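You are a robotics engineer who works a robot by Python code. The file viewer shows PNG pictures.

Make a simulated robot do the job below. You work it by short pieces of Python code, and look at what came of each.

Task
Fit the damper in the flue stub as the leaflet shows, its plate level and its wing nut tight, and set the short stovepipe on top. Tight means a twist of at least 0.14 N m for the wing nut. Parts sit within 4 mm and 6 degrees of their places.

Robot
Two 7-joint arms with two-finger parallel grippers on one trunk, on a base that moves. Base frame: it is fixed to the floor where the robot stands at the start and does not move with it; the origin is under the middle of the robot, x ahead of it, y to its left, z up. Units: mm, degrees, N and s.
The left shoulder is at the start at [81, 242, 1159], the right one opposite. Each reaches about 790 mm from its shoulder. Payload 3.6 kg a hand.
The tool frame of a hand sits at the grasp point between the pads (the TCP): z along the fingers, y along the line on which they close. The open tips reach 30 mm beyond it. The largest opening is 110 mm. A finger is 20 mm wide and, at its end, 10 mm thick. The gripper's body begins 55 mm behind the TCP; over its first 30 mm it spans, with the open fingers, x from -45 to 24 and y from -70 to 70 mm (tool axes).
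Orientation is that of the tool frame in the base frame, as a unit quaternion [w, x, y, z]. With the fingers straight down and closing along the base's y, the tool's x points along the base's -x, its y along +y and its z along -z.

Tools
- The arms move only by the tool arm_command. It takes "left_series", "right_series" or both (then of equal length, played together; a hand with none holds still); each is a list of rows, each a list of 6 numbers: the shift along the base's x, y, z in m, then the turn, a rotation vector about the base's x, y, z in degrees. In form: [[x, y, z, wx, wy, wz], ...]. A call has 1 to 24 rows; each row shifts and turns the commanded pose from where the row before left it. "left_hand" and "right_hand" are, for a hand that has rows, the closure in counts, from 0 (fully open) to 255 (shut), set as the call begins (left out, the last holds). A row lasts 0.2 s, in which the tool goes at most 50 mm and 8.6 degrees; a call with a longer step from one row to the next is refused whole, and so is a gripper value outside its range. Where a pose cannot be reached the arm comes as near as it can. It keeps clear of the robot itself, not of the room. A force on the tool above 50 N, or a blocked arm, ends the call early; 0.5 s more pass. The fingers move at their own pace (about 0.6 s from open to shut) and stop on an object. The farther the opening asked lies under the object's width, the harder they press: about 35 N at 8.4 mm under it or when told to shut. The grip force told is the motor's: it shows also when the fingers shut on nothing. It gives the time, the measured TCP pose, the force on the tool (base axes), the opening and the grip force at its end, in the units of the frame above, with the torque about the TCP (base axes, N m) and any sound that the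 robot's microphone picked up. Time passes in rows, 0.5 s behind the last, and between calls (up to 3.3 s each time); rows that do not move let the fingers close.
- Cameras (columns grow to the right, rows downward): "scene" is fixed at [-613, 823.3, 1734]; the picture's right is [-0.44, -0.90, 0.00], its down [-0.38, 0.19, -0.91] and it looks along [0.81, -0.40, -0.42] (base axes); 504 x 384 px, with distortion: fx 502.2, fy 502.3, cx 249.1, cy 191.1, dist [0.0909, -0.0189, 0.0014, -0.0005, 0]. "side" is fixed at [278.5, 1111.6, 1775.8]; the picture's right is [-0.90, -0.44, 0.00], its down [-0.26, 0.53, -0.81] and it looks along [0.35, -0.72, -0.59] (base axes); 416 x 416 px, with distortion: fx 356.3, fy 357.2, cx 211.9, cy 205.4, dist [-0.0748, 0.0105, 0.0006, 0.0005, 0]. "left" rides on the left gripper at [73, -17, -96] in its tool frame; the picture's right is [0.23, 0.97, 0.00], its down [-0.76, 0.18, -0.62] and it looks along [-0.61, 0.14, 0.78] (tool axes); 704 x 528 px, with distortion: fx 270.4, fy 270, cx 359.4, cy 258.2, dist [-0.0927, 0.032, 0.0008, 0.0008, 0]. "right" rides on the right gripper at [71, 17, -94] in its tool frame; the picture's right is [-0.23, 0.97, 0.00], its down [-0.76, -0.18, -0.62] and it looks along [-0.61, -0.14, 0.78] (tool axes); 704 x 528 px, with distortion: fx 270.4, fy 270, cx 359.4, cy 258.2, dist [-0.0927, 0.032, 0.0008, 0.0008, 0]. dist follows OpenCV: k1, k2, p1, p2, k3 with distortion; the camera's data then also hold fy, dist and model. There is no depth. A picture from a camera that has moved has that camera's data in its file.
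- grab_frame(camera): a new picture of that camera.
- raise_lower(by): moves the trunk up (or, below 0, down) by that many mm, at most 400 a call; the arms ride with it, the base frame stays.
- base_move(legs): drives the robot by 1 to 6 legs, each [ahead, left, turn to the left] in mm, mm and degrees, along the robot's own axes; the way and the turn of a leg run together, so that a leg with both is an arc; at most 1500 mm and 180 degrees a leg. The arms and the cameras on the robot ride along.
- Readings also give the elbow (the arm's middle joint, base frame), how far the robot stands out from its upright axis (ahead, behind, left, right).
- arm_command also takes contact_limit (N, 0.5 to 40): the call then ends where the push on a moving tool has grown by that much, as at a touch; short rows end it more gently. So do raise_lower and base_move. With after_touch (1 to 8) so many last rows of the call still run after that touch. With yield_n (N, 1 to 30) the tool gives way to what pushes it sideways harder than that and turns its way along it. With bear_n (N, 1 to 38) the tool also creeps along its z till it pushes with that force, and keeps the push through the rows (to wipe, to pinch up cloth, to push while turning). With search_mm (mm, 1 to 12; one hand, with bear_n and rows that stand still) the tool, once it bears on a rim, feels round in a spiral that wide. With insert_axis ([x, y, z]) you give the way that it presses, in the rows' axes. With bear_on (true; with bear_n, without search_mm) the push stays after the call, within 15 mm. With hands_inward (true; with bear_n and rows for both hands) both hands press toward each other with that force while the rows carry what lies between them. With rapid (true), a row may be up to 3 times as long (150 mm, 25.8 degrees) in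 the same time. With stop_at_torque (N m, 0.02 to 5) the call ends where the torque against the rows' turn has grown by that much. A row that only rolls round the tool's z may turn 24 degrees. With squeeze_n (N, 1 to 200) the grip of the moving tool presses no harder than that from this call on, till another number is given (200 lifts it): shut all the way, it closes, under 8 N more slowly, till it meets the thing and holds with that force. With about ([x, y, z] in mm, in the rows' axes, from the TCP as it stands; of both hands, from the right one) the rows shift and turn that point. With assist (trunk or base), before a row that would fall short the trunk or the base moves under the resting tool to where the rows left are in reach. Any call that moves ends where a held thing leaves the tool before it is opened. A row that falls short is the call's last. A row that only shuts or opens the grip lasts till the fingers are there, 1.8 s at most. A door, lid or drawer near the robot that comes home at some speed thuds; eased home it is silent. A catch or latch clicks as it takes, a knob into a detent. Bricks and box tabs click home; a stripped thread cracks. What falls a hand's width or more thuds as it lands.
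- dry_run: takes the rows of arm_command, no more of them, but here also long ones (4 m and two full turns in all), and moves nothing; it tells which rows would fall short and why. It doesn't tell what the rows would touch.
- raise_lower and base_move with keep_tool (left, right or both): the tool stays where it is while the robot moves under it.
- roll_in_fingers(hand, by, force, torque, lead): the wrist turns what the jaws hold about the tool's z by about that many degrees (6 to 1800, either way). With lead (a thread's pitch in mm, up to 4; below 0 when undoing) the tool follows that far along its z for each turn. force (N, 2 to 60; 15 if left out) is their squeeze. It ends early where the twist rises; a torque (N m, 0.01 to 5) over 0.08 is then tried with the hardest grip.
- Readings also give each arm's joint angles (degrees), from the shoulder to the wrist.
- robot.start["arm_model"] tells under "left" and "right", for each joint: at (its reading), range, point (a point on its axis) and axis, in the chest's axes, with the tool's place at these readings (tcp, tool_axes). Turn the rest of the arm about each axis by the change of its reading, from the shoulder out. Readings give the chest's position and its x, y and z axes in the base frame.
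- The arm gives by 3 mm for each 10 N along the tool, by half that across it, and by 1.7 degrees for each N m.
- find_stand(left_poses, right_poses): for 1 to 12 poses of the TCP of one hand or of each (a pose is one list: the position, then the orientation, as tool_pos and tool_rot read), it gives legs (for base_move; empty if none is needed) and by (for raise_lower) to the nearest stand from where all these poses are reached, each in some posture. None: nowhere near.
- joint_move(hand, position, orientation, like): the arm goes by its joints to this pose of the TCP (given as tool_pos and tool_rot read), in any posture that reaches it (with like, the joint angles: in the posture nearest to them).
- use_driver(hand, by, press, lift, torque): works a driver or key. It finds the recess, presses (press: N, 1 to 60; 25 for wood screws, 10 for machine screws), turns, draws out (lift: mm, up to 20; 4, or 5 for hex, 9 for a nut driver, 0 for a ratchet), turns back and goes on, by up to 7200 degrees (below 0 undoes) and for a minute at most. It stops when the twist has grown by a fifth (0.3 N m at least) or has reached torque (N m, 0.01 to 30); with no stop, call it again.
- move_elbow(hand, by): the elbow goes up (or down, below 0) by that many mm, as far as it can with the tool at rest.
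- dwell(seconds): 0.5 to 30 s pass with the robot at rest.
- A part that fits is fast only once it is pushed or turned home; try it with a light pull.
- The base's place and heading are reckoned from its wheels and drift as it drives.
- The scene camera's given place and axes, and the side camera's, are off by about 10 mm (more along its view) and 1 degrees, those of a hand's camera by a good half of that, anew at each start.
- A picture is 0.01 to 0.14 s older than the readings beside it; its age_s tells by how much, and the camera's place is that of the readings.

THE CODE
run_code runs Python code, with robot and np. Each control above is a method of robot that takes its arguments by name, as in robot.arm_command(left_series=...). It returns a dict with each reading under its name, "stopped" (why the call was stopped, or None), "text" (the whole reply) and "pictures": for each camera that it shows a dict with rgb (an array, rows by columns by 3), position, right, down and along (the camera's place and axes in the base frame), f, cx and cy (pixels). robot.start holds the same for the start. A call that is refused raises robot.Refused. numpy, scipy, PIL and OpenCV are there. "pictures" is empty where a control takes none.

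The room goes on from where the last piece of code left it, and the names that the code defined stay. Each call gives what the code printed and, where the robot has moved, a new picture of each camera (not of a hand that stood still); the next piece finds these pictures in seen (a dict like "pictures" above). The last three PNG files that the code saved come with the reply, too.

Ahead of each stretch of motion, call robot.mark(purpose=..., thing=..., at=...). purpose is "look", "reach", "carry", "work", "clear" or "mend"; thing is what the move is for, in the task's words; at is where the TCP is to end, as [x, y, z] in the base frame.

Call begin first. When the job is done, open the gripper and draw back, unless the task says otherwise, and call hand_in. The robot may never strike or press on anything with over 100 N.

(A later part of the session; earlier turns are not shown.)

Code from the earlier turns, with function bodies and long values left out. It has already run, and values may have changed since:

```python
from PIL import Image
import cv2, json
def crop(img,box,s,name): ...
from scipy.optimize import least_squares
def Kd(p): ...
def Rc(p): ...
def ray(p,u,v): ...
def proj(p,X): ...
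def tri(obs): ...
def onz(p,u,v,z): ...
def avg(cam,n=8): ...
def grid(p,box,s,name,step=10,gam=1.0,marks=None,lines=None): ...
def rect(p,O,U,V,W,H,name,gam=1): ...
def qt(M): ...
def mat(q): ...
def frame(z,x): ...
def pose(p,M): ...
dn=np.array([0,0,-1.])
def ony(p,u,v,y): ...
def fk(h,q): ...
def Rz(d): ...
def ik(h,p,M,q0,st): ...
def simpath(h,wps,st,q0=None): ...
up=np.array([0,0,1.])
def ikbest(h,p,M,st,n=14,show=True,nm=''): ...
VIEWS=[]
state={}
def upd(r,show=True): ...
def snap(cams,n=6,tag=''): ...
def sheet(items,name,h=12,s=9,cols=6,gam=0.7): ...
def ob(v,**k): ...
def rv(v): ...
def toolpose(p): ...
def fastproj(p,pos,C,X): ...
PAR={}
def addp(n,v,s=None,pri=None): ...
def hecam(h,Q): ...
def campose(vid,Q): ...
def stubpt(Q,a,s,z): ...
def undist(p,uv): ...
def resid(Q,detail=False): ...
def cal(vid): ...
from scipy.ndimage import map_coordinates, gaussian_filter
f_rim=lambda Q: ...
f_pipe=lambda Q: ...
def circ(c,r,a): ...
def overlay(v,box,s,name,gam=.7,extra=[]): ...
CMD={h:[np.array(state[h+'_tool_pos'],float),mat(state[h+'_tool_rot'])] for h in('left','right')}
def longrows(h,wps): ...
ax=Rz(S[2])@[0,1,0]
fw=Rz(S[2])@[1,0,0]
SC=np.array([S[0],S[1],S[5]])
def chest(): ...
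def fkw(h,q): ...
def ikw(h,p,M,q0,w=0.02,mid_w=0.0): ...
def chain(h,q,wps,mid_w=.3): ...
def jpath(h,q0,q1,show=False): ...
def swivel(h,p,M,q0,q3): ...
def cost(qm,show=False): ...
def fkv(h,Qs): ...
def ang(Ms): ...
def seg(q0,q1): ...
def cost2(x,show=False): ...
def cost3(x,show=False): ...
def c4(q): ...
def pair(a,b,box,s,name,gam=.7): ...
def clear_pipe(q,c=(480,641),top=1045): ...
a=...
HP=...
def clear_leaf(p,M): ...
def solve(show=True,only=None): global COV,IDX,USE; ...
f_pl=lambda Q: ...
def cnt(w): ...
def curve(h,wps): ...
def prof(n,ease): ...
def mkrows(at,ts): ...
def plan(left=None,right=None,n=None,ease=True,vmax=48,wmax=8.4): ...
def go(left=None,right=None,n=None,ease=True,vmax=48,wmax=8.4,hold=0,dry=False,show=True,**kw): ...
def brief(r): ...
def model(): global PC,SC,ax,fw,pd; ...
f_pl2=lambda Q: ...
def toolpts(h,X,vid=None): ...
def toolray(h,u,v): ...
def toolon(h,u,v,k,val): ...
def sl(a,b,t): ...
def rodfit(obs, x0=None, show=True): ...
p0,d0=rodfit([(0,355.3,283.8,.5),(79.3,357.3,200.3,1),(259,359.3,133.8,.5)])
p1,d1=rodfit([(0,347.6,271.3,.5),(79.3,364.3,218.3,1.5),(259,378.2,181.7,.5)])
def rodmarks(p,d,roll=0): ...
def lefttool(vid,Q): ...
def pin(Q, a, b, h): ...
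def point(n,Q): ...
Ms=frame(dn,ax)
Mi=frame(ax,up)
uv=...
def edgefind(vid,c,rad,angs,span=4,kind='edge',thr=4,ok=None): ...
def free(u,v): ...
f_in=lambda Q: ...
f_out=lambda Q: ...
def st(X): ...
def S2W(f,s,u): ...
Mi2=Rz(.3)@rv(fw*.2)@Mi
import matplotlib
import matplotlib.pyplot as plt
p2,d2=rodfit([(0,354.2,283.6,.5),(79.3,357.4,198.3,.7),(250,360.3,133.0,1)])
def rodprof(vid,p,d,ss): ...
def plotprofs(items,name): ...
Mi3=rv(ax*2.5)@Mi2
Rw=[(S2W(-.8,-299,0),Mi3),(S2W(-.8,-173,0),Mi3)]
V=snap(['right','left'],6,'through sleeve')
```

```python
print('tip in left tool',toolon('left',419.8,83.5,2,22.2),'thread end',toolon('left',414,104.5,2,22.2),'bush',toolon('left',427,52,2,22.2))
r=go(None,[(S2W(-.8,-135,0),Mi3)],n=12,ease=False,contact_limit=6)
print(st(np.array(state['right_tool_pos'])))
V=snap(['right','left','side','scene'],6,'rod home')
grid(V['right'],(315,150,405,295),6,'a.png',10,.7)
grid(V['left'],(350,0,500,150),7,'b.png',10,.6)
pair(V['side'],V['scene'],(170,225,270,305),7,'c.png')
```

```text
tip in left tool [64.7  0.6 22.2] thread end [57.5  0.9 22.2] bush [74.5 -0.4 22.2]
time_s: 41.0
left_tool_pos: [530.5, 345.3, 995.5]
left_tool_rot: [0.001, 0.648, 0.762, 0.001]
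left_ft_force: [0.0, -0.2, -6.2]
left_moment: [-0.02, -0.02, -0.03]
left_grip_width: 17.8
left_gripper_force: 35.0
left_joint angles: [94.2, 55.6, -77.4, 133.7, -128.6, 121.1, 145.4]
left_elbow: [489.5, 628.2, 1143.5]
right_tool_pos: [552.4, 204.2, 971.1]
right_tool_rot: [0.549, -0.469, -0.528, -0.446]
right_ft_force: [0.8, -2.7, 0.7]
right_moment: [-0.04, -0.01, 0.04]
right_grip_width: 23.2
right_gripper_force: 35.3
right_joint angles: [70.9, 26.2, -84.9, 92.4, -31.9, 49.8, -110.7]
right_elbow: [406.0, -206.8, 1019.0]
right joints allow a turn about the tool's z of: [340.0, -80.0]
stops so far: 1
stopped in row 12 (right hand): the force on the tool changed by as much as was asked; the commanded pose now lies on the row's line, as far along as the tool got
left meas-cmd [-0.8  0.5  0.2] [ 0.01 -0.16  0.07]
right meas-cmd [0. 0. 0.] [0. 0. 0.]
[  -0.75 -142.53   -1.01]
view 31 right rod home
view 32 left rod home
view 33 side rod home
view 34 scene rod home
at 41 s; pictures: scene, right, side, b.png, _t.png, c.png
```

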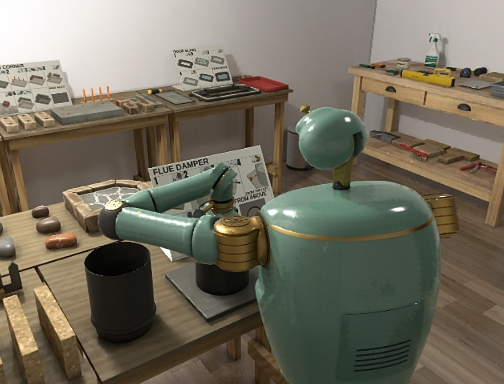

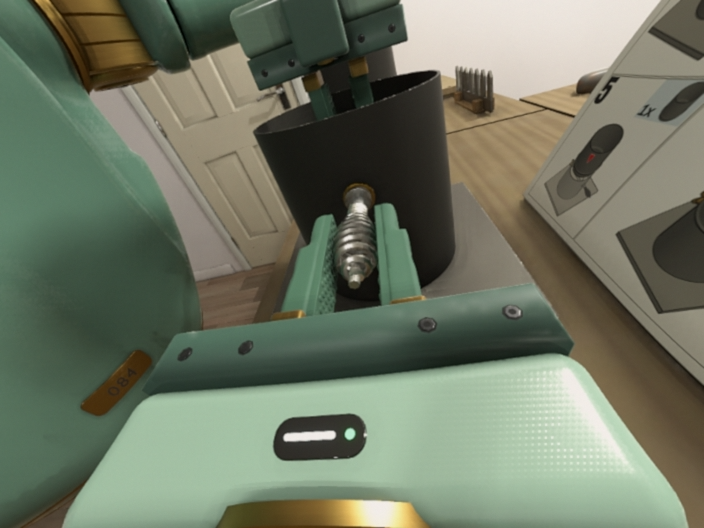

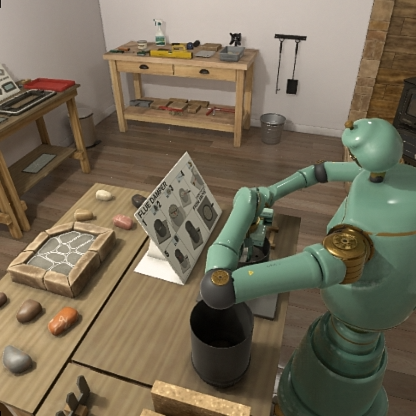

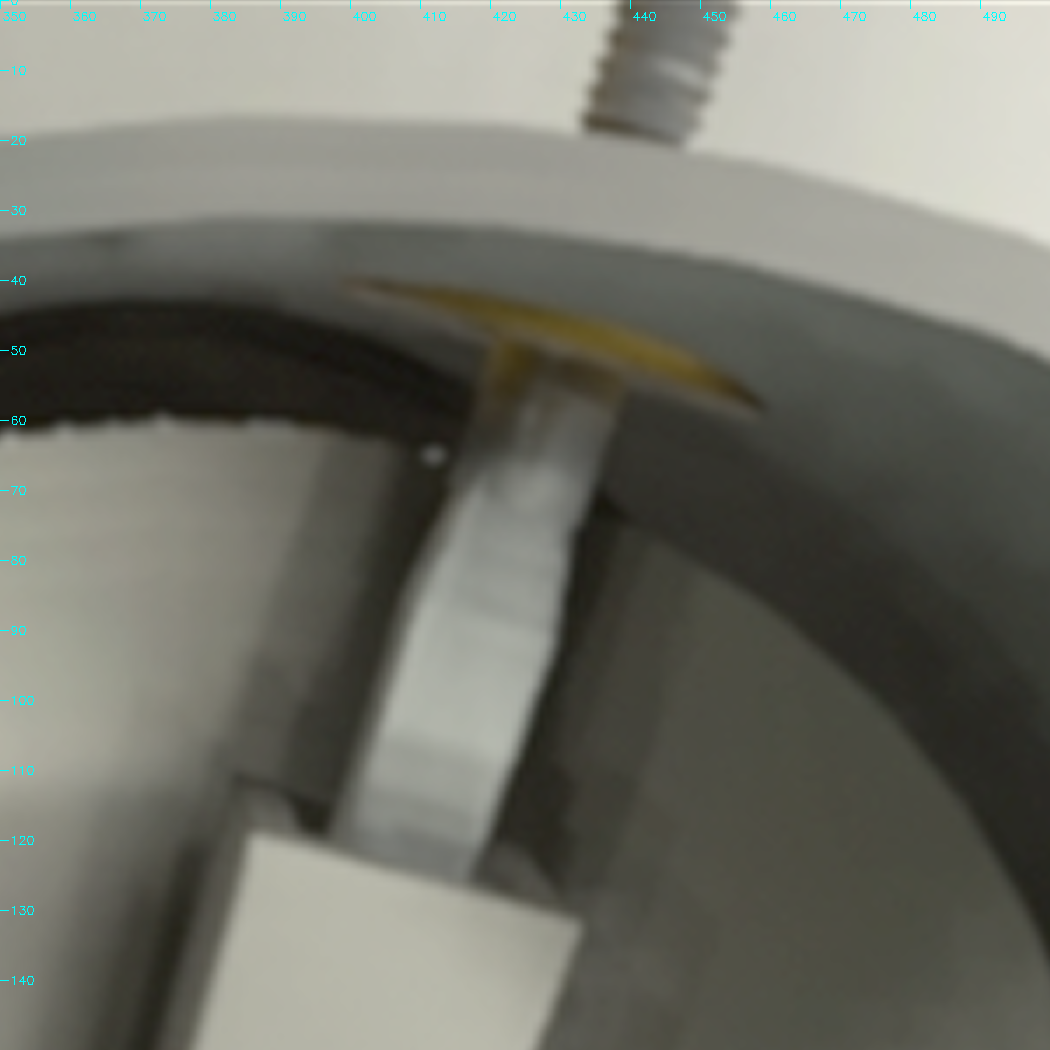

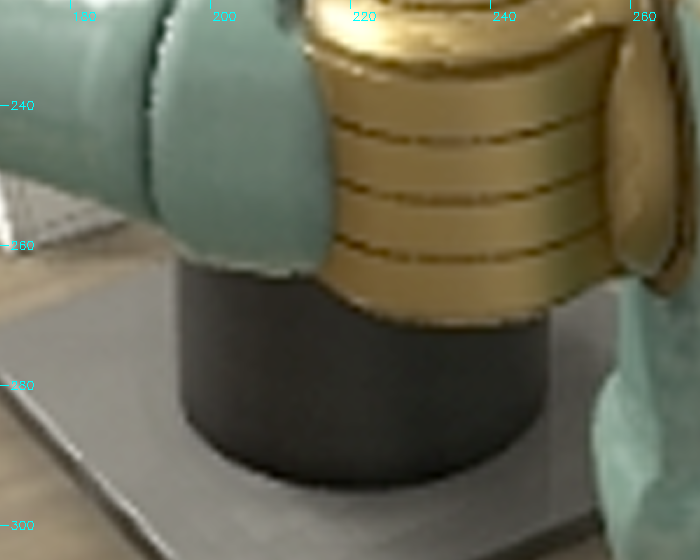

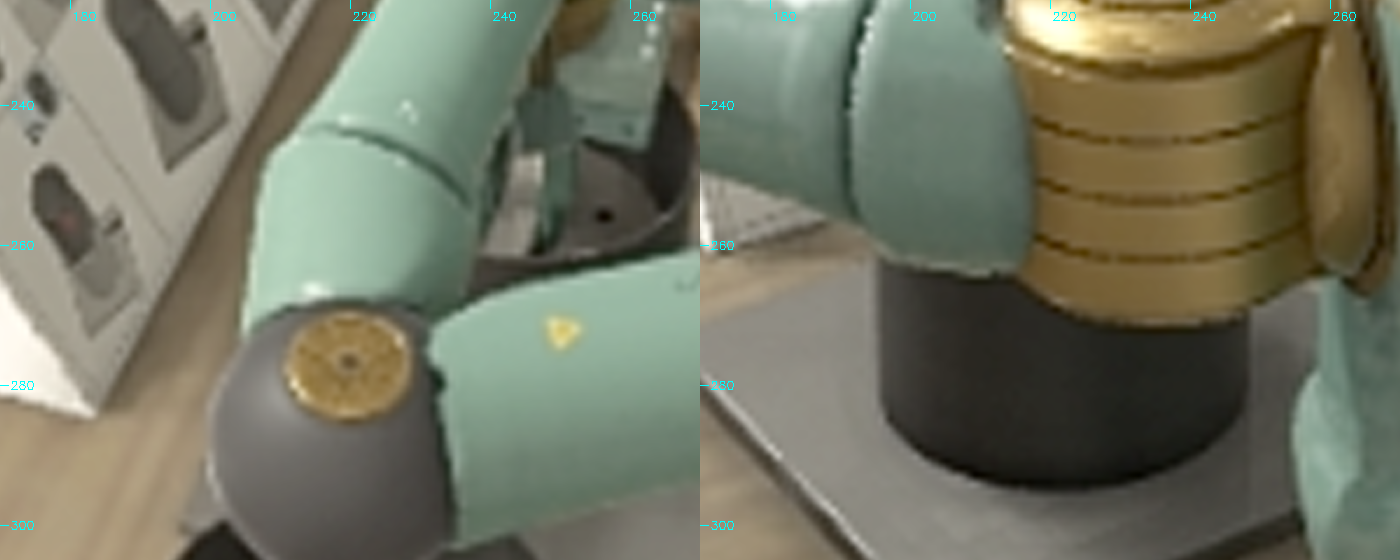

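```python
c=cal(31)
ring=lambda s,r:np.array([S2W(r*np.cos(a),s,r*np.sin(a)) for a in np.radians(range(0,360,10))])
grid(VIEWS[31],(335,175,385,225),20,'a.png',10,.7,marks=proj(c,ring(-78.7,11)))
print([toolon('left',*uv,2,22.2) for uv in[(441,19),(446,0),(428,52),(424,68),(419,88)]])
```

```text
[array([84. ,  0.8, 22.2]), array([88.7,  0.4, 22.2]), array([74.6, -0. , 22.2]), array([69.7,  0.3, 22.2]), array([63.3,  0.8, 22.2])]
at 41 s; pictures: a.png
```

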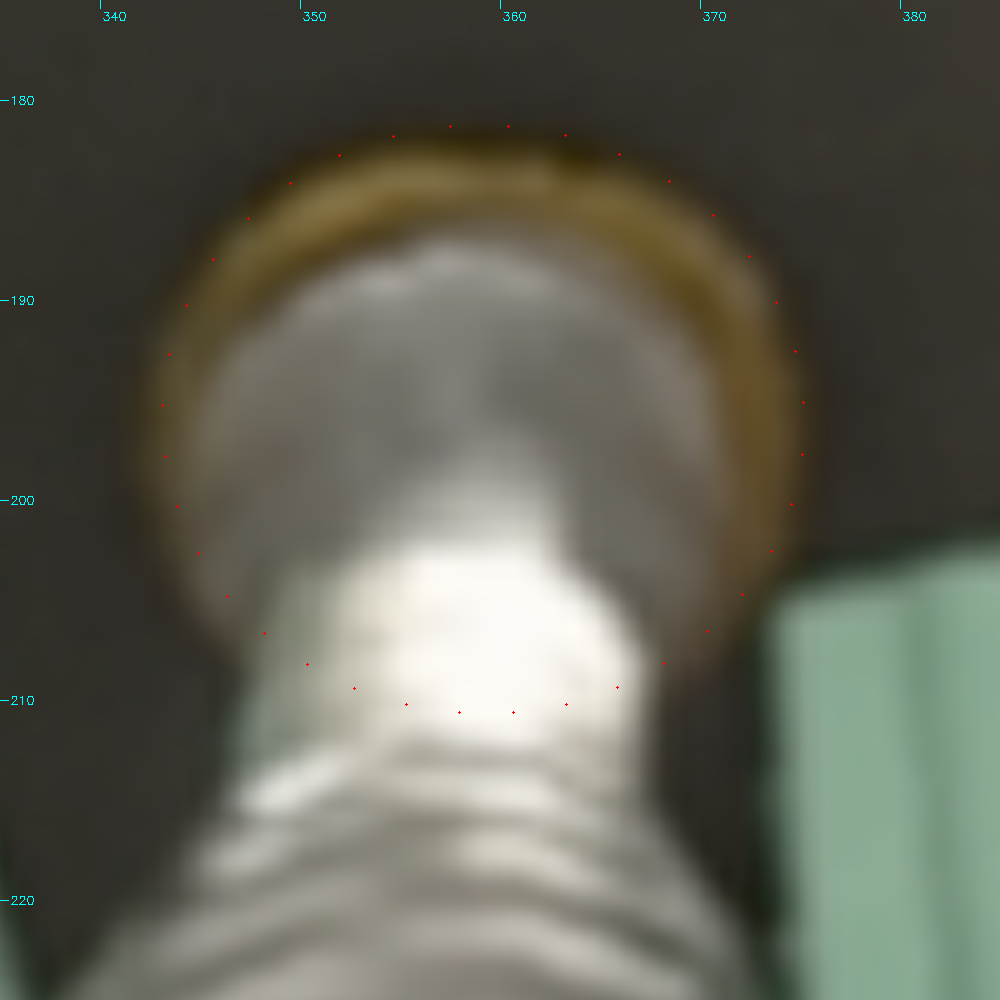

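```python
CMD['right']=[S2W(-.8,-142.3,0),Mi3];RHOME=[CMD['right'][0].copy(),Mi3.copy()]
PP=PAR['pipe'][:3].copy();GP=PP+fw*76;GP[2]=1033
c0=CMD['left'][0]
Lw=[(c0+up*60,Ms),([548,400,1105],Ms),([GP[0]+3,590,1108],Ms),([GP[0],GP[1],1078],Ms),(GP,Ms)]
chain('left',np.array(state['left_joint angles']),Lw+[(GP+up*30,Ms),([766,682,1060],Ms),([766,682,1033],Ms)])
o=go(Lw,n=18,dry=True)
robot.mark(purpose='clear',thing='damper plate',at=[float(v) for v in c0+up*60])
r=upd(robot.arm_command(left_series=[[0]*6]*2,left_hand=cnt(42)),False);brief(r)
V=snap(['left'],6,'released')
pair(VIEWS[32],V['left'],(230,40,520,320),2.4,'a.png')
```

```text
[ 531.  345. 1055.] [ 104.   55.  -75.  131. -122.  127.  142.] err 0.0 elbow [ 494.  624. 1179.]
   [ 548  400 1105] [ 115.   63.  -79.  126. -119.  134.  125.] err 0.0 elbow [ 454.  659. 1207.]
   [ 558.  590. 1108.] [ 125.   89.  -88.  115. -141.  152.   73.] err 0.0 elbow [ 335.  726. 1174.]
   [ 555.  653. 1078.] [ 119.   96.  -87.  110. -143.  146.   64.] err 0.0 elbow [ 300.  734. 1158.]
   [ 555.  653. 1033.] [ 116.   99.  -92.  112. -135.  131.   75.] err 0.0 elbow [ 287.  736. 1152.]
   [ 555.  653. 1063.] [ 113.   98.  -84.  110. -138.  139.   69.] err 0.0 elbow [ 294.  735. 1159.]
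   [ 766  682 1060] [ 111.   56.  -90.   42. -137.  126.   50.] err 0.0 elbow [ 486.  630. 1197.]
   [ 766  682 1033] [ 108.   57.  -91.   44. -132.  120.   55.] err 0.0 elbow [ 483.  636. 1187.]
every row is in reach
time_s: 41.9
left_tool_pos: [530.7, 345.5, 995.9]
left_tool_rot: [0.001, 0.648, 0.762, 0.001]
left_ft_force: [0.9, 0.4, -0.2]
left_mean force: [-0.4, 0.14, -1.12]
left_moment: [-0.01, 0.02, 0.01]
left_grip_width: 41.9
left_gripper_force: 0.0
left_joint angles: [94.2, 55.7, -77.4, 133.7, -128.5, 121.2, 145.3]
left_elbow: [489.5, 628.2, 1143.5]
right_tool_pos: [552.4, 206.2, 971.1]
right_tool_rot: [0.548, -0.469, -0.527, -0.448]
right_ft_force: [2.4, -2.5, -0.8]
right_mean force: [2.15, -1.93, -0.92]
right_moment: [0.0, 0.02, 0.01]
right_grip_width: 23.2
right_gripper_force: 34.9
right_joint angles: [70.6, 26.2, -84.8, 92.3, -31.9, 49.8, -110.9]
right_elbow: [407.4, -205.2, 1016.9]
left joints allow a turn about the tool's z of: [330.0, -50.0]
stops so far: 1
left meas-cmd [-0.6  0.7  0.6] [ 0.01 -0.16  0.07]
right meas-cmd [ 0.1  1.8 -1. ] [-0.01 -0.1  -0.4 ]
view 35 left released
at 42 s; pictures: scene, left, side, _t.png, a.png
```

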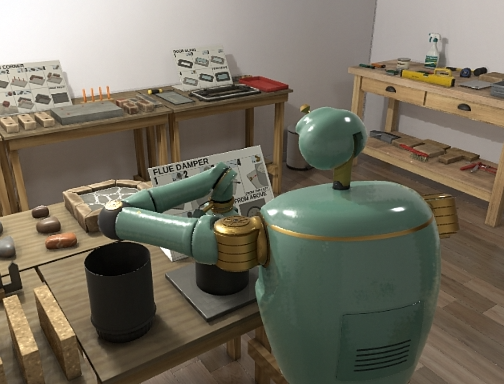

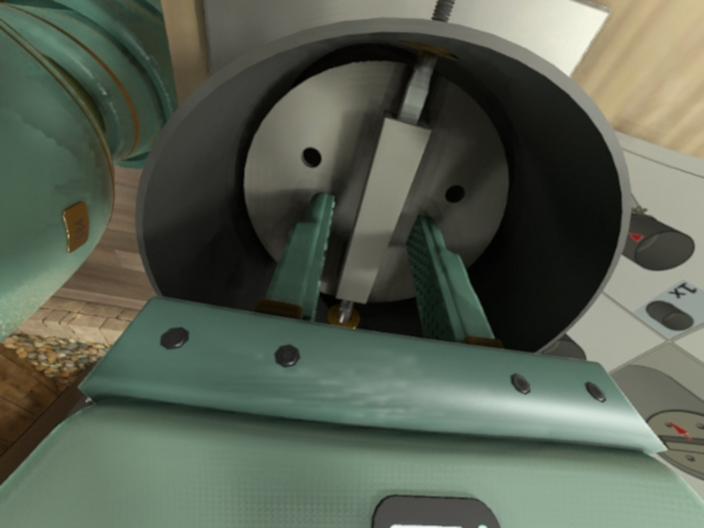

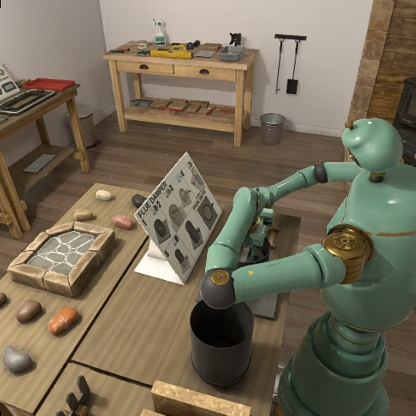

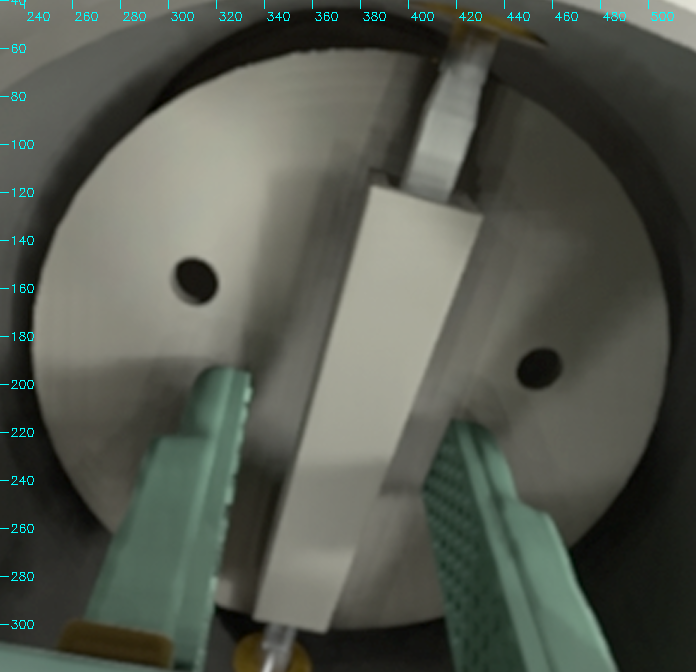

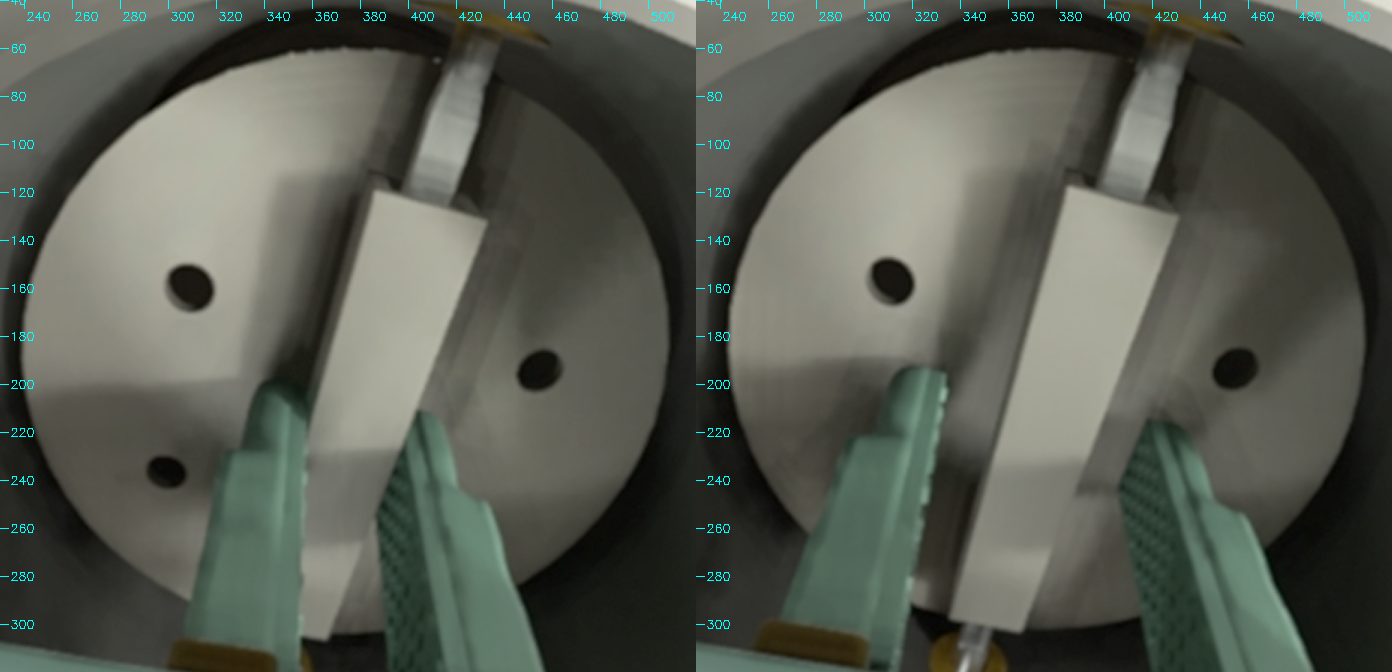

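```python
def platefit(vid,pts,edge=None,show=True):
    pos,C=campose(vid,PAR);P=PAR['plate'];s=PAR['slv']
    def W(x,a,b,h):
        Rr=rv(ax*x[3])@rv(fw*x[4])@Rz(x[5]);return S2W(*x[:3])+Rr@(ax*a-fw*b+up*(h-8.3))
    def f(x):
        e=[]
        for m,uv in pts.items():
            a,b={'1':(-1,-1),'2':(1,-1),'3':(1,1),'4':(-1,1)}[m[-1]]
            X=W(x,a*P[4],b*P[5],0) if m[0]=='h' else W(x,a*s[0],b*s[1],s[2] if m[1]=='t' else 0)
            e.append((fastproj(VIEWS[vid],pos,C,X)[0]-uv)/(.3 if m[0]=='h' else .8))
        if edge is not None:
            d=np.c_[undist(VIEWS[vid],edge),np.ones(len(edge))]@C;c=W(x,0,0,0);n=W(x,0,0,1)-c
            X=pos+d*(((c-pos)@n)/(d@n))[:,None];e.append((np.linalg.norm(X-c,axis=1)-PAR['prad'][0])/.3)
        return np.r_[np.concatenate(e),x[4]/1,x[5]/1]
    r=least_squares(f,np.zeros(6));sd_=np.sqrt(np.diag(np.linalg.inv(r.jac.T@r.jac)))
    if show: print('plate fw,ax,up,roll,pitch,yaw',r.x.round(2),'+-',sd_.round(2),'rms',np.sqrt(np.mean(r.fun**2)).round(2))
    return r.x
platefit(35,dict(h3=(311.7,157.1),h2=(454.6,193.6),st3=(384.3,117),st2=(431.3,129.8),st4=(335.3,297.5),st1=(366.3,303.3)),[(243.3,178),(508.7,180),(378,60)])
platefit(32,dict(h3=(309.3,159.9),h2=(454.8,194.2),st3=(385.5,118.7),st2=(433.3,131.3),st1=(366.3,306.7)),[(239,182),(509,183),(378,60)])
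RBACK=S2W(-25,-410,25)
Rw=[(S2W(-.8,-215,0),Mi3),(RBACK,Mi)]
robot.mark(purpose='reach',thing='stovepipe (in the way of the wrist)',at=[float(v) for v in GP])
o=plan(Lw,Rw,n=17)
rowsR=[[0.]*6]*2+mkrows(curve('right',Rw)[0],prof(15,True))[0]
print(robot.dry_run(left_series=o['left'][0],right_series=rowsR)['text'])
r=upd(robot.arm_command(left_series=o['left'][0],right_series=rowsR,right_hand=cnt(46)),False)
if not r['stopped']: CMD['left']=[GP.copy(),Ms];CMD['right']=[RBACK.copy(),Mi]
brief(r)
V=snap(['left','right'],6,'at pipe')
```

```text
plate fw,ax,up,roll,pitch,yaw [ 0.48  0.74 -1.04 -2.13 -0.36 -0.13] +- [0.11 0.11 0.25 0.31 0.35 0.14] rms 0.71
plate fw,ax,up,roll,pitch,yaw [ 0.3   0.71  1.3  -0.02 -0.29  0.06] +- [0.11 0.11 0.26 0.3  0.38 0.15] rms 0.62
every row is in reach
time_s: 45.8
left_tool_pos: [555.0, 653.6, 1031.8]
left_tool_rot: [0.001, 0.648, 0.762, 0.001]
left_ft_force: [-0.4, 0.2, 0.1]
left_moment: [-0.01, 0.03, 0.01]
left_grip_width: 41.9
left_gripper_force: 0.1
left_joint angles: [118.5, 99.1, -93.0, 112.0, -135.9, 132.8, 73.5]
left_elbow: [289.3, 736.3, 1145.9]
right_tool_pos: [572.6, -62.5, 997.1]
right_tool_rot: [-0.537, 0.46, 0.538, 0.459]
right_ft_force: [-0.4, 0.5, 0.3]
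right_moment: [0.03, -0.03, -0.05]
right_grip_width: 46.0
right_gripper_force: 0.0
right_joint angles: [76.1, 52.2, -82.0, 80.1, -39.8, 96.7, -132.8]
right_elbow: [325.0, -309.5, 1072.7]
left joints allow a turn about the tool's z of: [250.0, -100.0]
right joints allow a turn about the tool's z of: [330.0, -40.0]
stops so far: 1
left meas-cmd [-0.1  0.5 -1.2] [ 0.01 -0.16  0.07]
right meas-cmd [ 1.7  1.2 -0. ] [-0.11 -0.01 -0.23]
view 36 left at pipe
view 37 right at pipe
at 46 s; pictures: scene, right, left, side
```

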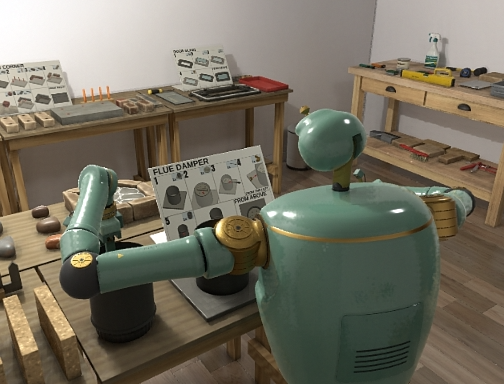

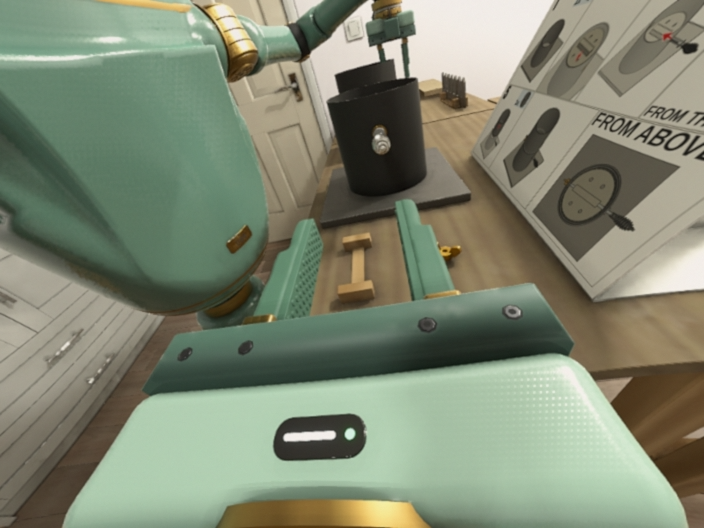

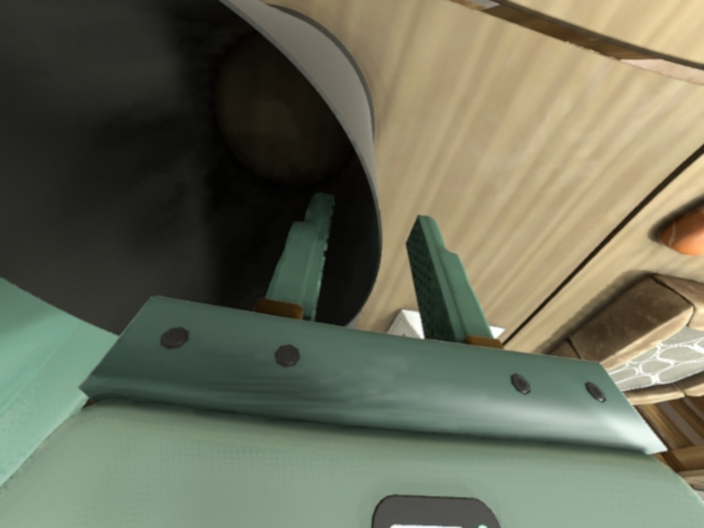

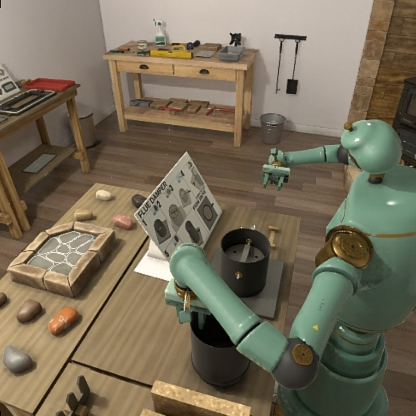

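```python
overlay(36,(200,0,480,340),3.2,'a.png',.6)
lfa,lfb,lfc=PAR['p_lfBL'],PAR['p_lfTL'],PAR['p_lfBR']
rect(cal(37),lfb,lfc-lfa,lfa-lfb,1300,900,'b.png')
rect(cal(25),lfb,lfc-lfa,lfa-lfb,1300,900,'c.png')
c=cal(36);print([ (onz(c,*uv,1048.2)-PP).round(1) for uv in[(245,19),(300,72),(350,141),(380,230),(372,285)]],[round(float(np.linalg.norm((onz(c,*uv,1048.2)-PP)[:2])),1) for uv in[(245,19),(300,72),(350,141),(380,230),(372,285)]])
```

```text
[array([15.6, 72.5,  0. ]), array([29.6, 67.2,  0. ]), array([46.7, 56.5,  0. ]), array([66.5, 33.4,  0. ]), array([74.7,  8.6,  0. ])] [74.1, 73.4, 73.3, 74.4, 75.2]
at 46 s; pictures: a.png, b.png, c.png
```

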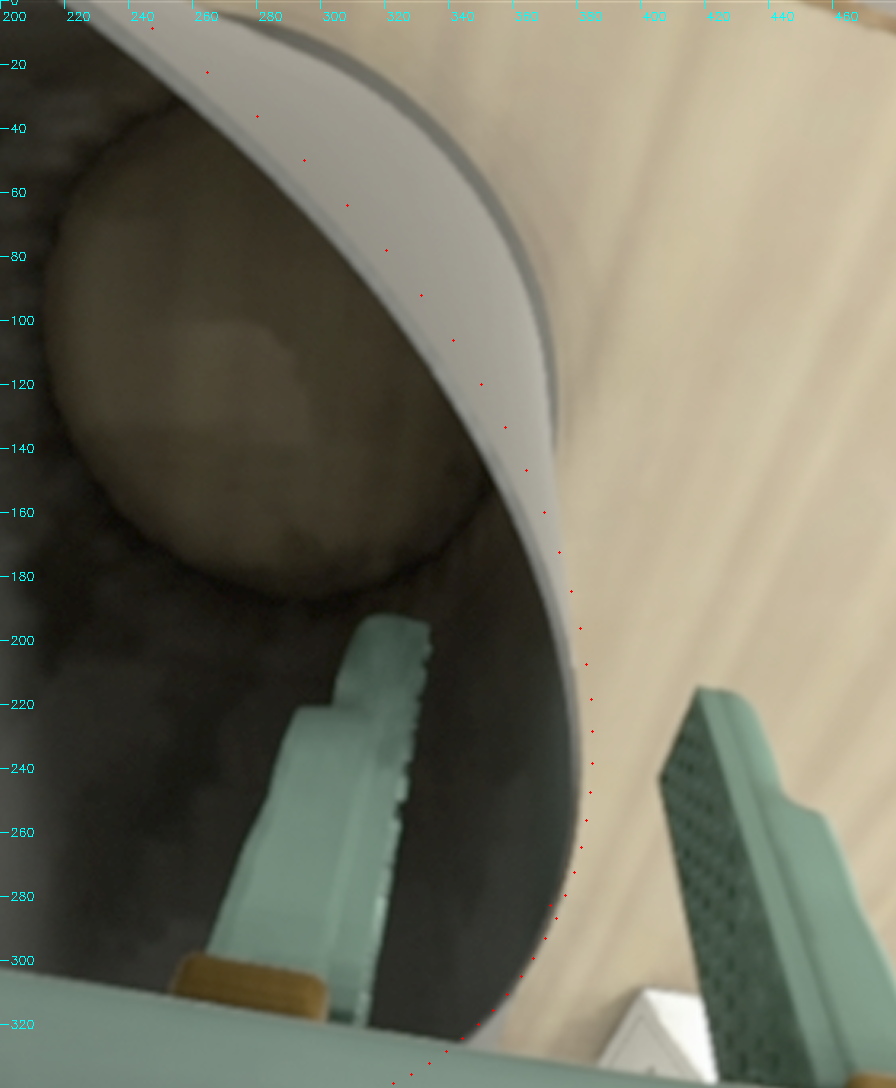

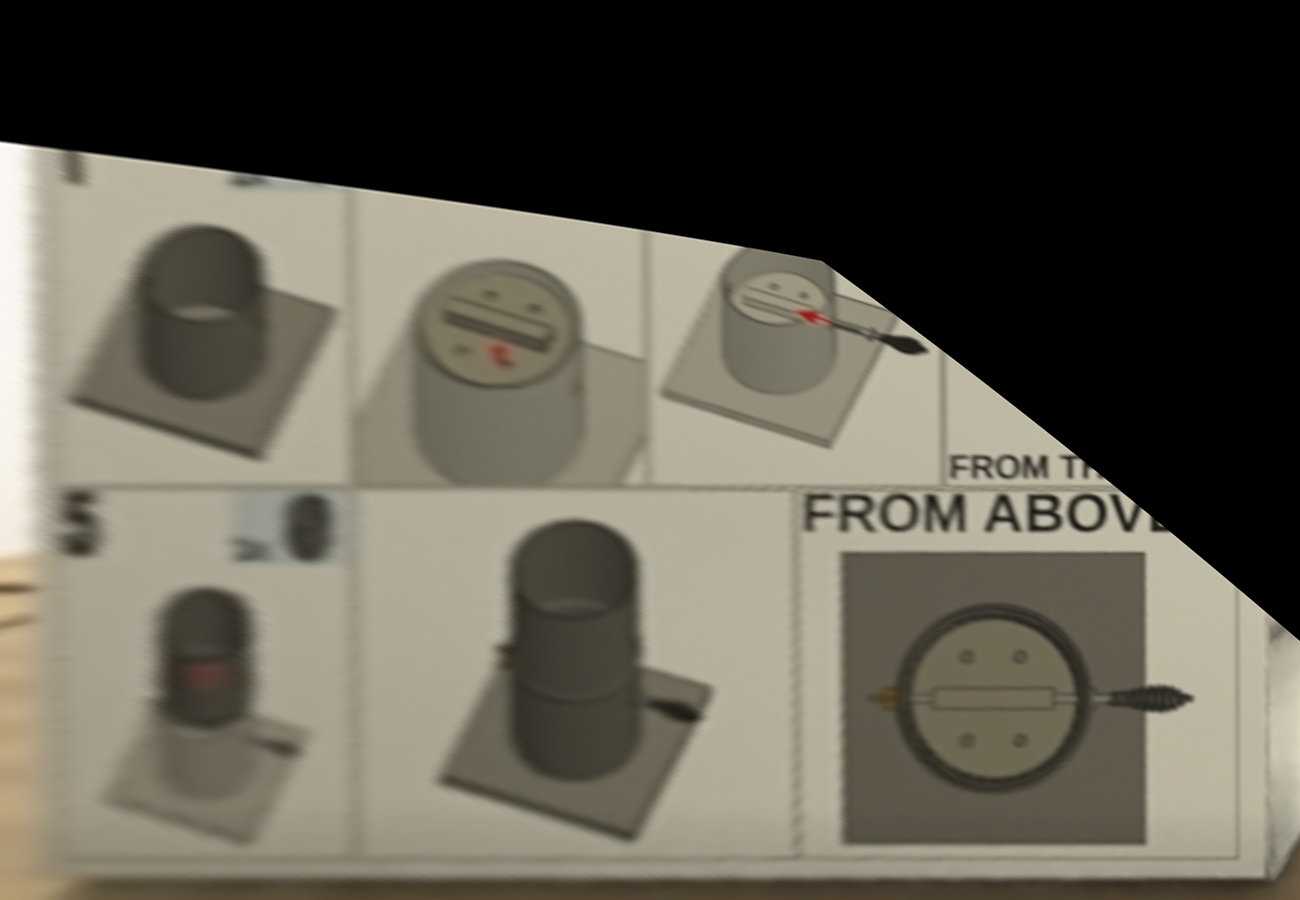

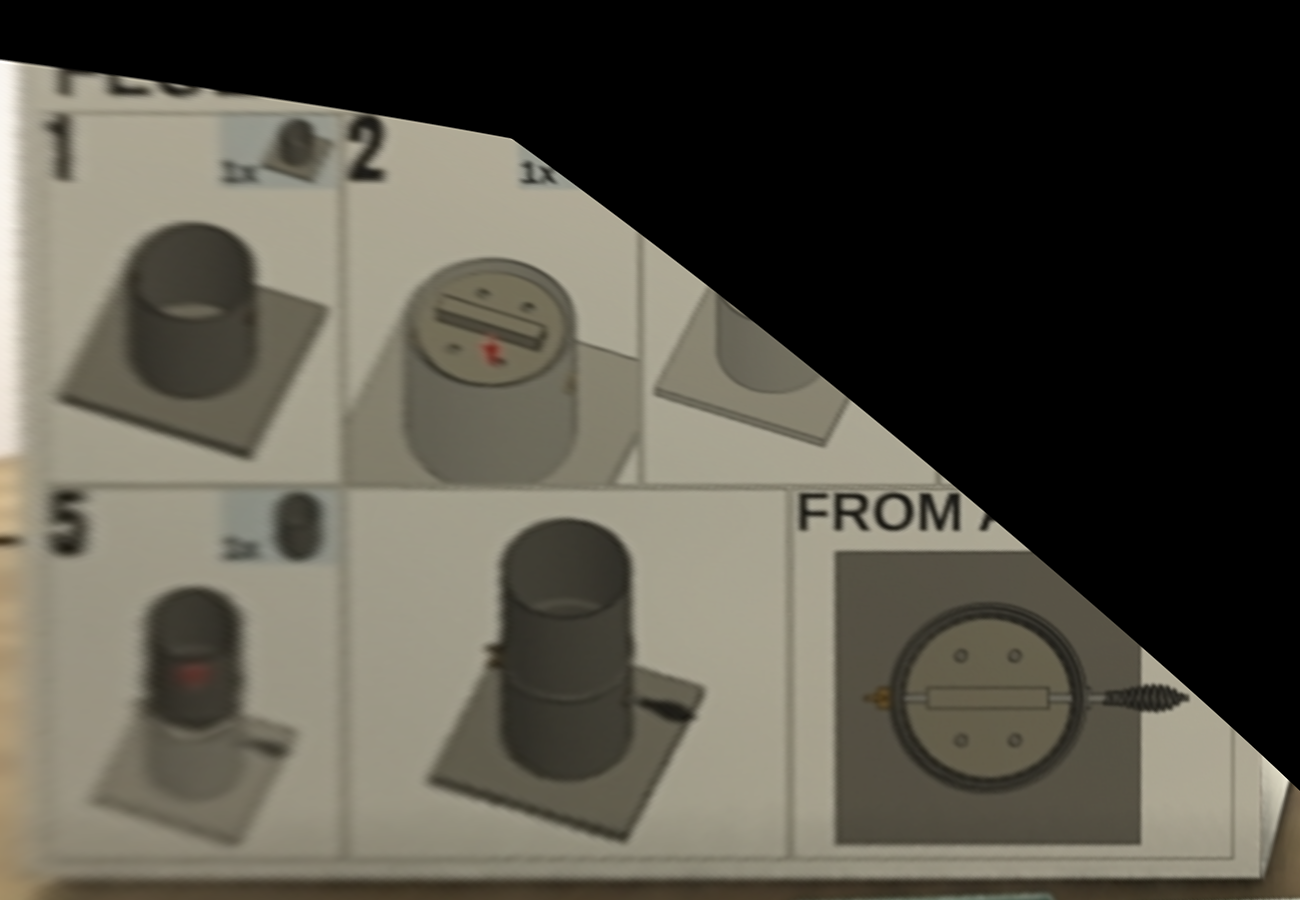

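```python
PK=np.array([762,686,1033.])
robot.mark(purpose='carry',thing='stovepipe aside, to free the way for the wing nut',at=[float(v) for v in PK])
Lw=[(GP+np.array([6,1,20]),Ms),((GP+PK)/2+up*28,Ms),(PK+np.array([-3,0,16]),Ms),(PK+up*9,Ms)]
o=plan(Lw,n=12)
r=upd(robot.arm_command(left_series=[[0.]*6]*3+o['left'][0]+[[0.]*6]*2,left_hand=255),False)
if not r['stopped']: CMD['left']=[PK+up*9,Ms]
brief(r)
V=snap(['left','right','side'],6,'pipe held')
```

```text
time_s: 49.9
left_tool_pos: [763.5, 686.1, 1042.3]
left_tool_rot: [0.0, 0.648, 0.762, 0.0]
left_ft_force: [-0.2, -0.4, -4.2]
left_mean force: [0.0, 0.46, -5.11]
left_moment: [0.04, -0.34, -0.01]
left_grip_width: 2.6
left_gripper_force: 34.9
left_joint angles: [108.3, 57.9, -88.0, 44.6, -136.5, 123.6, 52.4]
left_elbow: [478.8, 638.8, 1184.8]
right_tool_pos: [571.2, -60.8, 997.4]
right_tool_rot: [-0.537, 0.46, 0.538, 0.459]
right_ft_force: [0.3, -0.4, 0.8]
right_mean force: [0.0, -0.12, 0.24]
right_moment: [0.02, -0.01, 0.02]
right_grip_width: 46.0
right_gripper_force: 0.0
right_joint angles: [75.6, 51.8, -82.2, 79.4, -40.0, 97.0, -133.5]
right_elbow: [327.3, -312.8, 1073.5]
left joints allow a turn about the tool's z of: [230.0, -130.0]
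stops so far: 1
left meas-cmd [1.5 0.1 0.3] [0.   0.   0.07]
right meas-cmd [0.3 2.9 0.3] [-0.11 -0.01 -0.23]
view 38 left pipe held
view 39 right pipe held
view 40 side pipe held
at 50 s; pictures: scene, right, left, side
```

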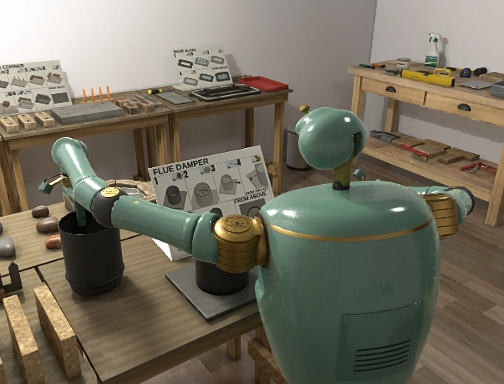

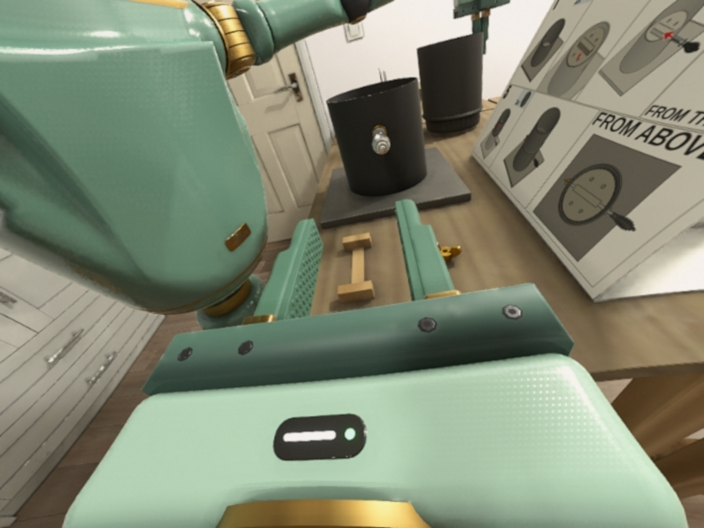

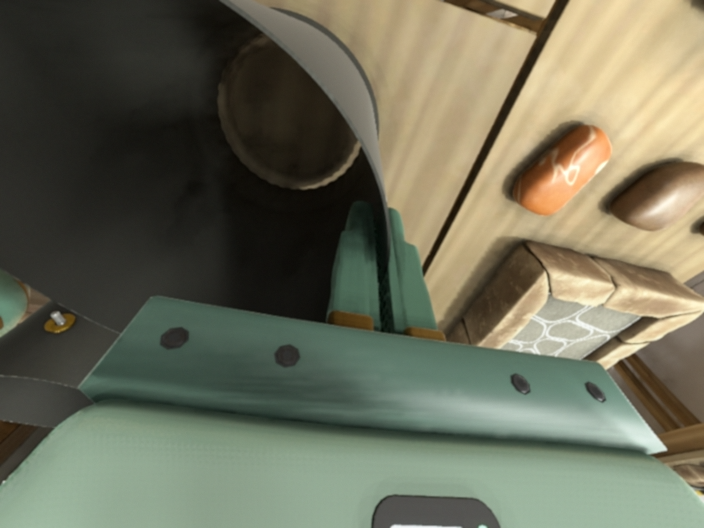

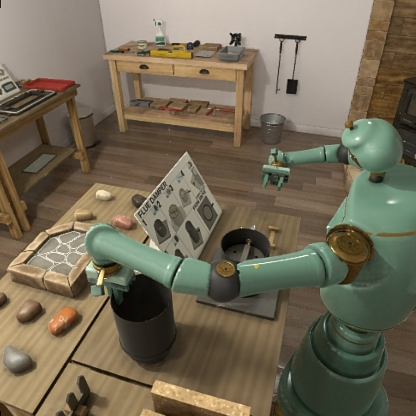

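```python
r=go([(PK-up*5,Ms)],n=6,ease=False,contact_limit=4)
print('wing tips',tri([(cal(18),470,138.8),(cal(14),456,153),(cal(7),339,229),(cal(10),138.3,115)]),tri([(cal(18),510.5,138.8),(cal(14),486.8,158.2),(cal(7),337.3,246),(cal(10),147,100.5)]))
print('nut',PAR['p_nut'])
```

```text
time_s: 51.6
left_tool_pos: [762.2, 687.9, 1034.6]
left_tool_rot: [0.0, 0.648, 0.762, 0.002]
left_ft_force: [0.1, -0.3, -4.9]
left_moment: [0.08, -0.42, 0.01]
left_grip_width: 2.6
left_gripper_force: 35.2
left_joint angles: [106.9, 58.4, -87.4, 45.3, -135.8, 122.2, 53.5]
left_elbow: [480.8, 639.3, 1182.9]
right_tool_pos: [571.2, -60.9, 997.4]
right_tool_rot: [-0.537, 0.46, 0.537, 0.459]
right_ft_force: [-0.5, 0.0, -0.2]
right_moment: [0.01, 0.02, 0.01]
right_grip_width: 46.0
right_gripper_force: 0.1
right_joint angles: [75.6, 51.8, -82.2, 79.4, -40.0, 97.0, -133.5]
right_elbow: [327.3, -312.8, 1073.5]
left joints allow a turn about the tool's z of: [230.0, -120.0]
stops so far: 1
stopped in row 6 (left hand): the force on the tool changed by as much as was asked; the commanded pose now lies on the row's line, as far along as the tool got
left meas-cmd [0. 0. 0.] [0. 0. 0.]
right meas-cmd [0.3 2.8 0.3] [-0.06  0.05 -0.28]
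wing tips (array([608.4, 115.7, 868.8]), [0.7, 0.4, 2.1, 2.1]) (array([636.8,  99.3, 869.4]), [0.6, 0.5, 1.3, 0.3])
nut [621.7460854  107.18364593 859.24317185]
at 52 s; pictures: scene, right, left, side
```

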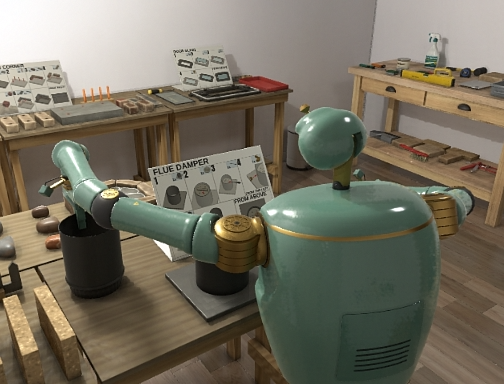

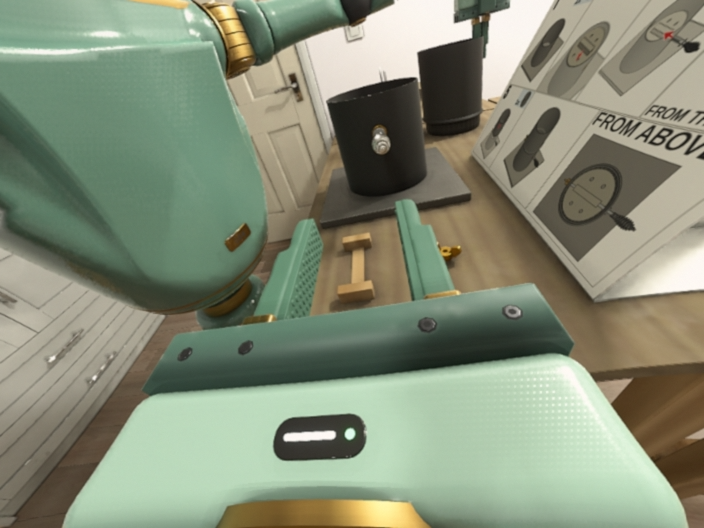

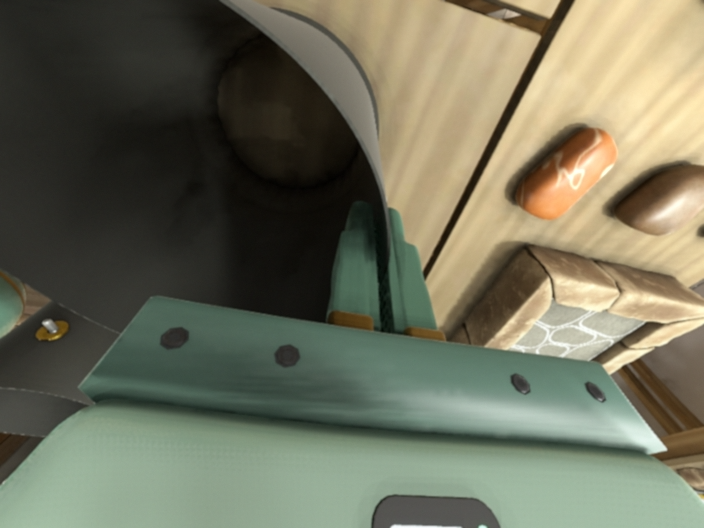

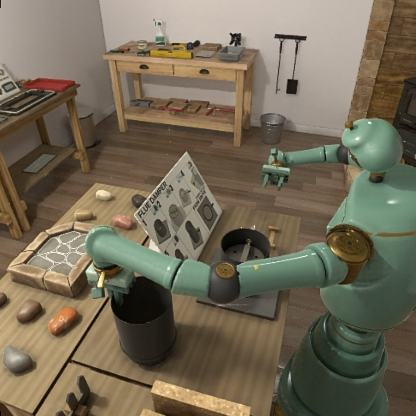

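```python
CMD['left']=[np.array([762,686,1034.3]),Ms]
NUT=PAR['p_nut'].copy();nd=Rz(-30)@[1,0,0];Mn=frame(dn,nd)
HN=np.array([NUT[0],NUT[1],925.])
c0=CMD['left'][0]-up*1.2
Lw=[(c0+up*52,Ms),([735,630,1108],sl(Ms,Mn,.1)),([650,400,1115],sl(Ms,Mn,.5)),([622,150,1060],sl(Ms,Mn,.93)),([HN[0],HN[1],985],Mn),(HN,Mn)]
chain('left',np.array(state['left_joint angles']),Lw+[(HN-up*43,Mn)])
CMD['left'][0]=c0
o=plan(Lw,n=21)
print([clear_leaf(p,M) for p,M in o['left'][1]],clear_leaf(HN-up*43,Mn))
ROD=np.array([S2W(0,s,0) for s in range(-166,-78,4)])
print('handle',[round(np.linalg.norm((p+HP@M.T)[:,None]-ROD[None],axis=2).min()) for p,M in o['left'][1][-7:]+[(HN-up*43,Mn)]])
rows=[[0,0,-.0012,0,0,0],[0.]*6]+o['left'][0]
print(robot.dry_run(left_series=rows)['text'])
```

```text
[ 762.  686. 1085.] [ 117.   55.  -96.   40. -136.  128.   47.] err 0.0 elbow [ 485.  629. 1213.]
   [ 735  630 1108] [ 123.   61. -100.   63. -134.  132.   49.] err 0.0 elbow [ 457.  655. 1222.]
   [ 650  400 1115] [ 122.   54.  -93.  102. -120.  128.   48.] err 0.0 elbow [ 482.  625. 1235.]
   [ 622  150 1060] [ 114.   16.  -92.   89. -114.  113.   25.] err 0.0 elbow [ 557.  431. 1231.]
   [622. 107. 985.] [ 106.    9.  -95.   83. -116.  104.   21.] err 0.0 elbow [ 563.  390. 1190.]
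   [622. 107. 925.] [ 100.    8.  -98.   83. -118.   98.   24.] err 0.0 elbow [ 564.  388. 1155.]
   [622. 107. 882.] [  96.    7. -101.   81. -120.   94.   26.] err 0.0 elbow [ 562.  384. 1131.]
[194, 193, 194, 184, 140, 116, 89, 81, 90, 110, 128, 144, 156, 157, 158, 159, 157, 143, 117, 98, 85, 79] 66
handle [105, 106, 97, 89, 80, 68, 65, 71]
every row is in reach
at 52 s; pictures: scene, side
```

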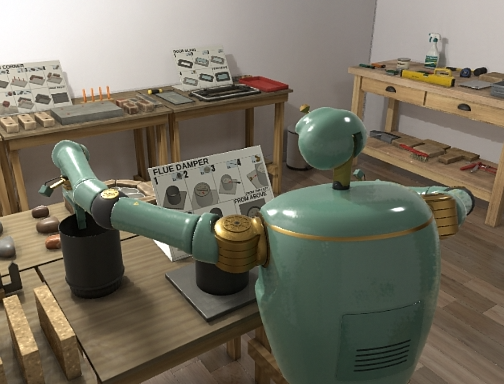

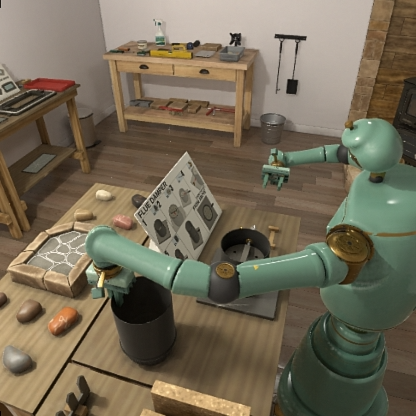

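```python
HN=np.array([NUT[0],NUT[1],965.])
Lw=[(c0+up*52,Ms),([735,630,1108],sl(Ms,Mn,.1)),([650,400,1115],sl(Ms,Mn,.5)),([622,150,1060],sl(Ms,Mn,.93)),(HN,Mn)]
o=plan(Lw,n=20)
rows=[[0,0,-.0012,0,0,0],[0.]*6]+o['left'][0]
robot.mark(purpose='reach',thing='wing nut',at=[float(NUT[0]),float(NUT[1]),882.])
r=upd(robot.arm_command(left_series=rows,left_hand=cnt(40)),False)
if not r['stopped']: CMD['left']=[HN.copy(),Mn]
brief(r)
print('stub clearance',clear_pipe(np.array(state['left_joint angles']),SC[:2],1026.4))
V=snap(['left','right'],8,'over nut')
c=cal(V['left']['id']);uv=proj(c,NUT)[0];print(uv)
grid(V['left'],(uv[0]-35,uv[1]-40,uv[0]+35,uv[1]+40),12,'a.png',10,.9,marks=proj(c,[NUT,[608.4,115.7,868.8],[636.8,99.3,869.4]]))
```

```text
Traceback (most recent call last):
  File "code57", line 7, in <module>
    r=upd(robot.arm_command(left_series=rows,left_hand=cnt(40)),False)
          ~~~~~~~~~~~~~~~~~^^^^^^^^^^^^^^^^^^^^^^^^^^^^^^^^^^^^
Refused: row 6 steps farther than a row can; nothing moved
at 52 s; pictures: scene, side
```

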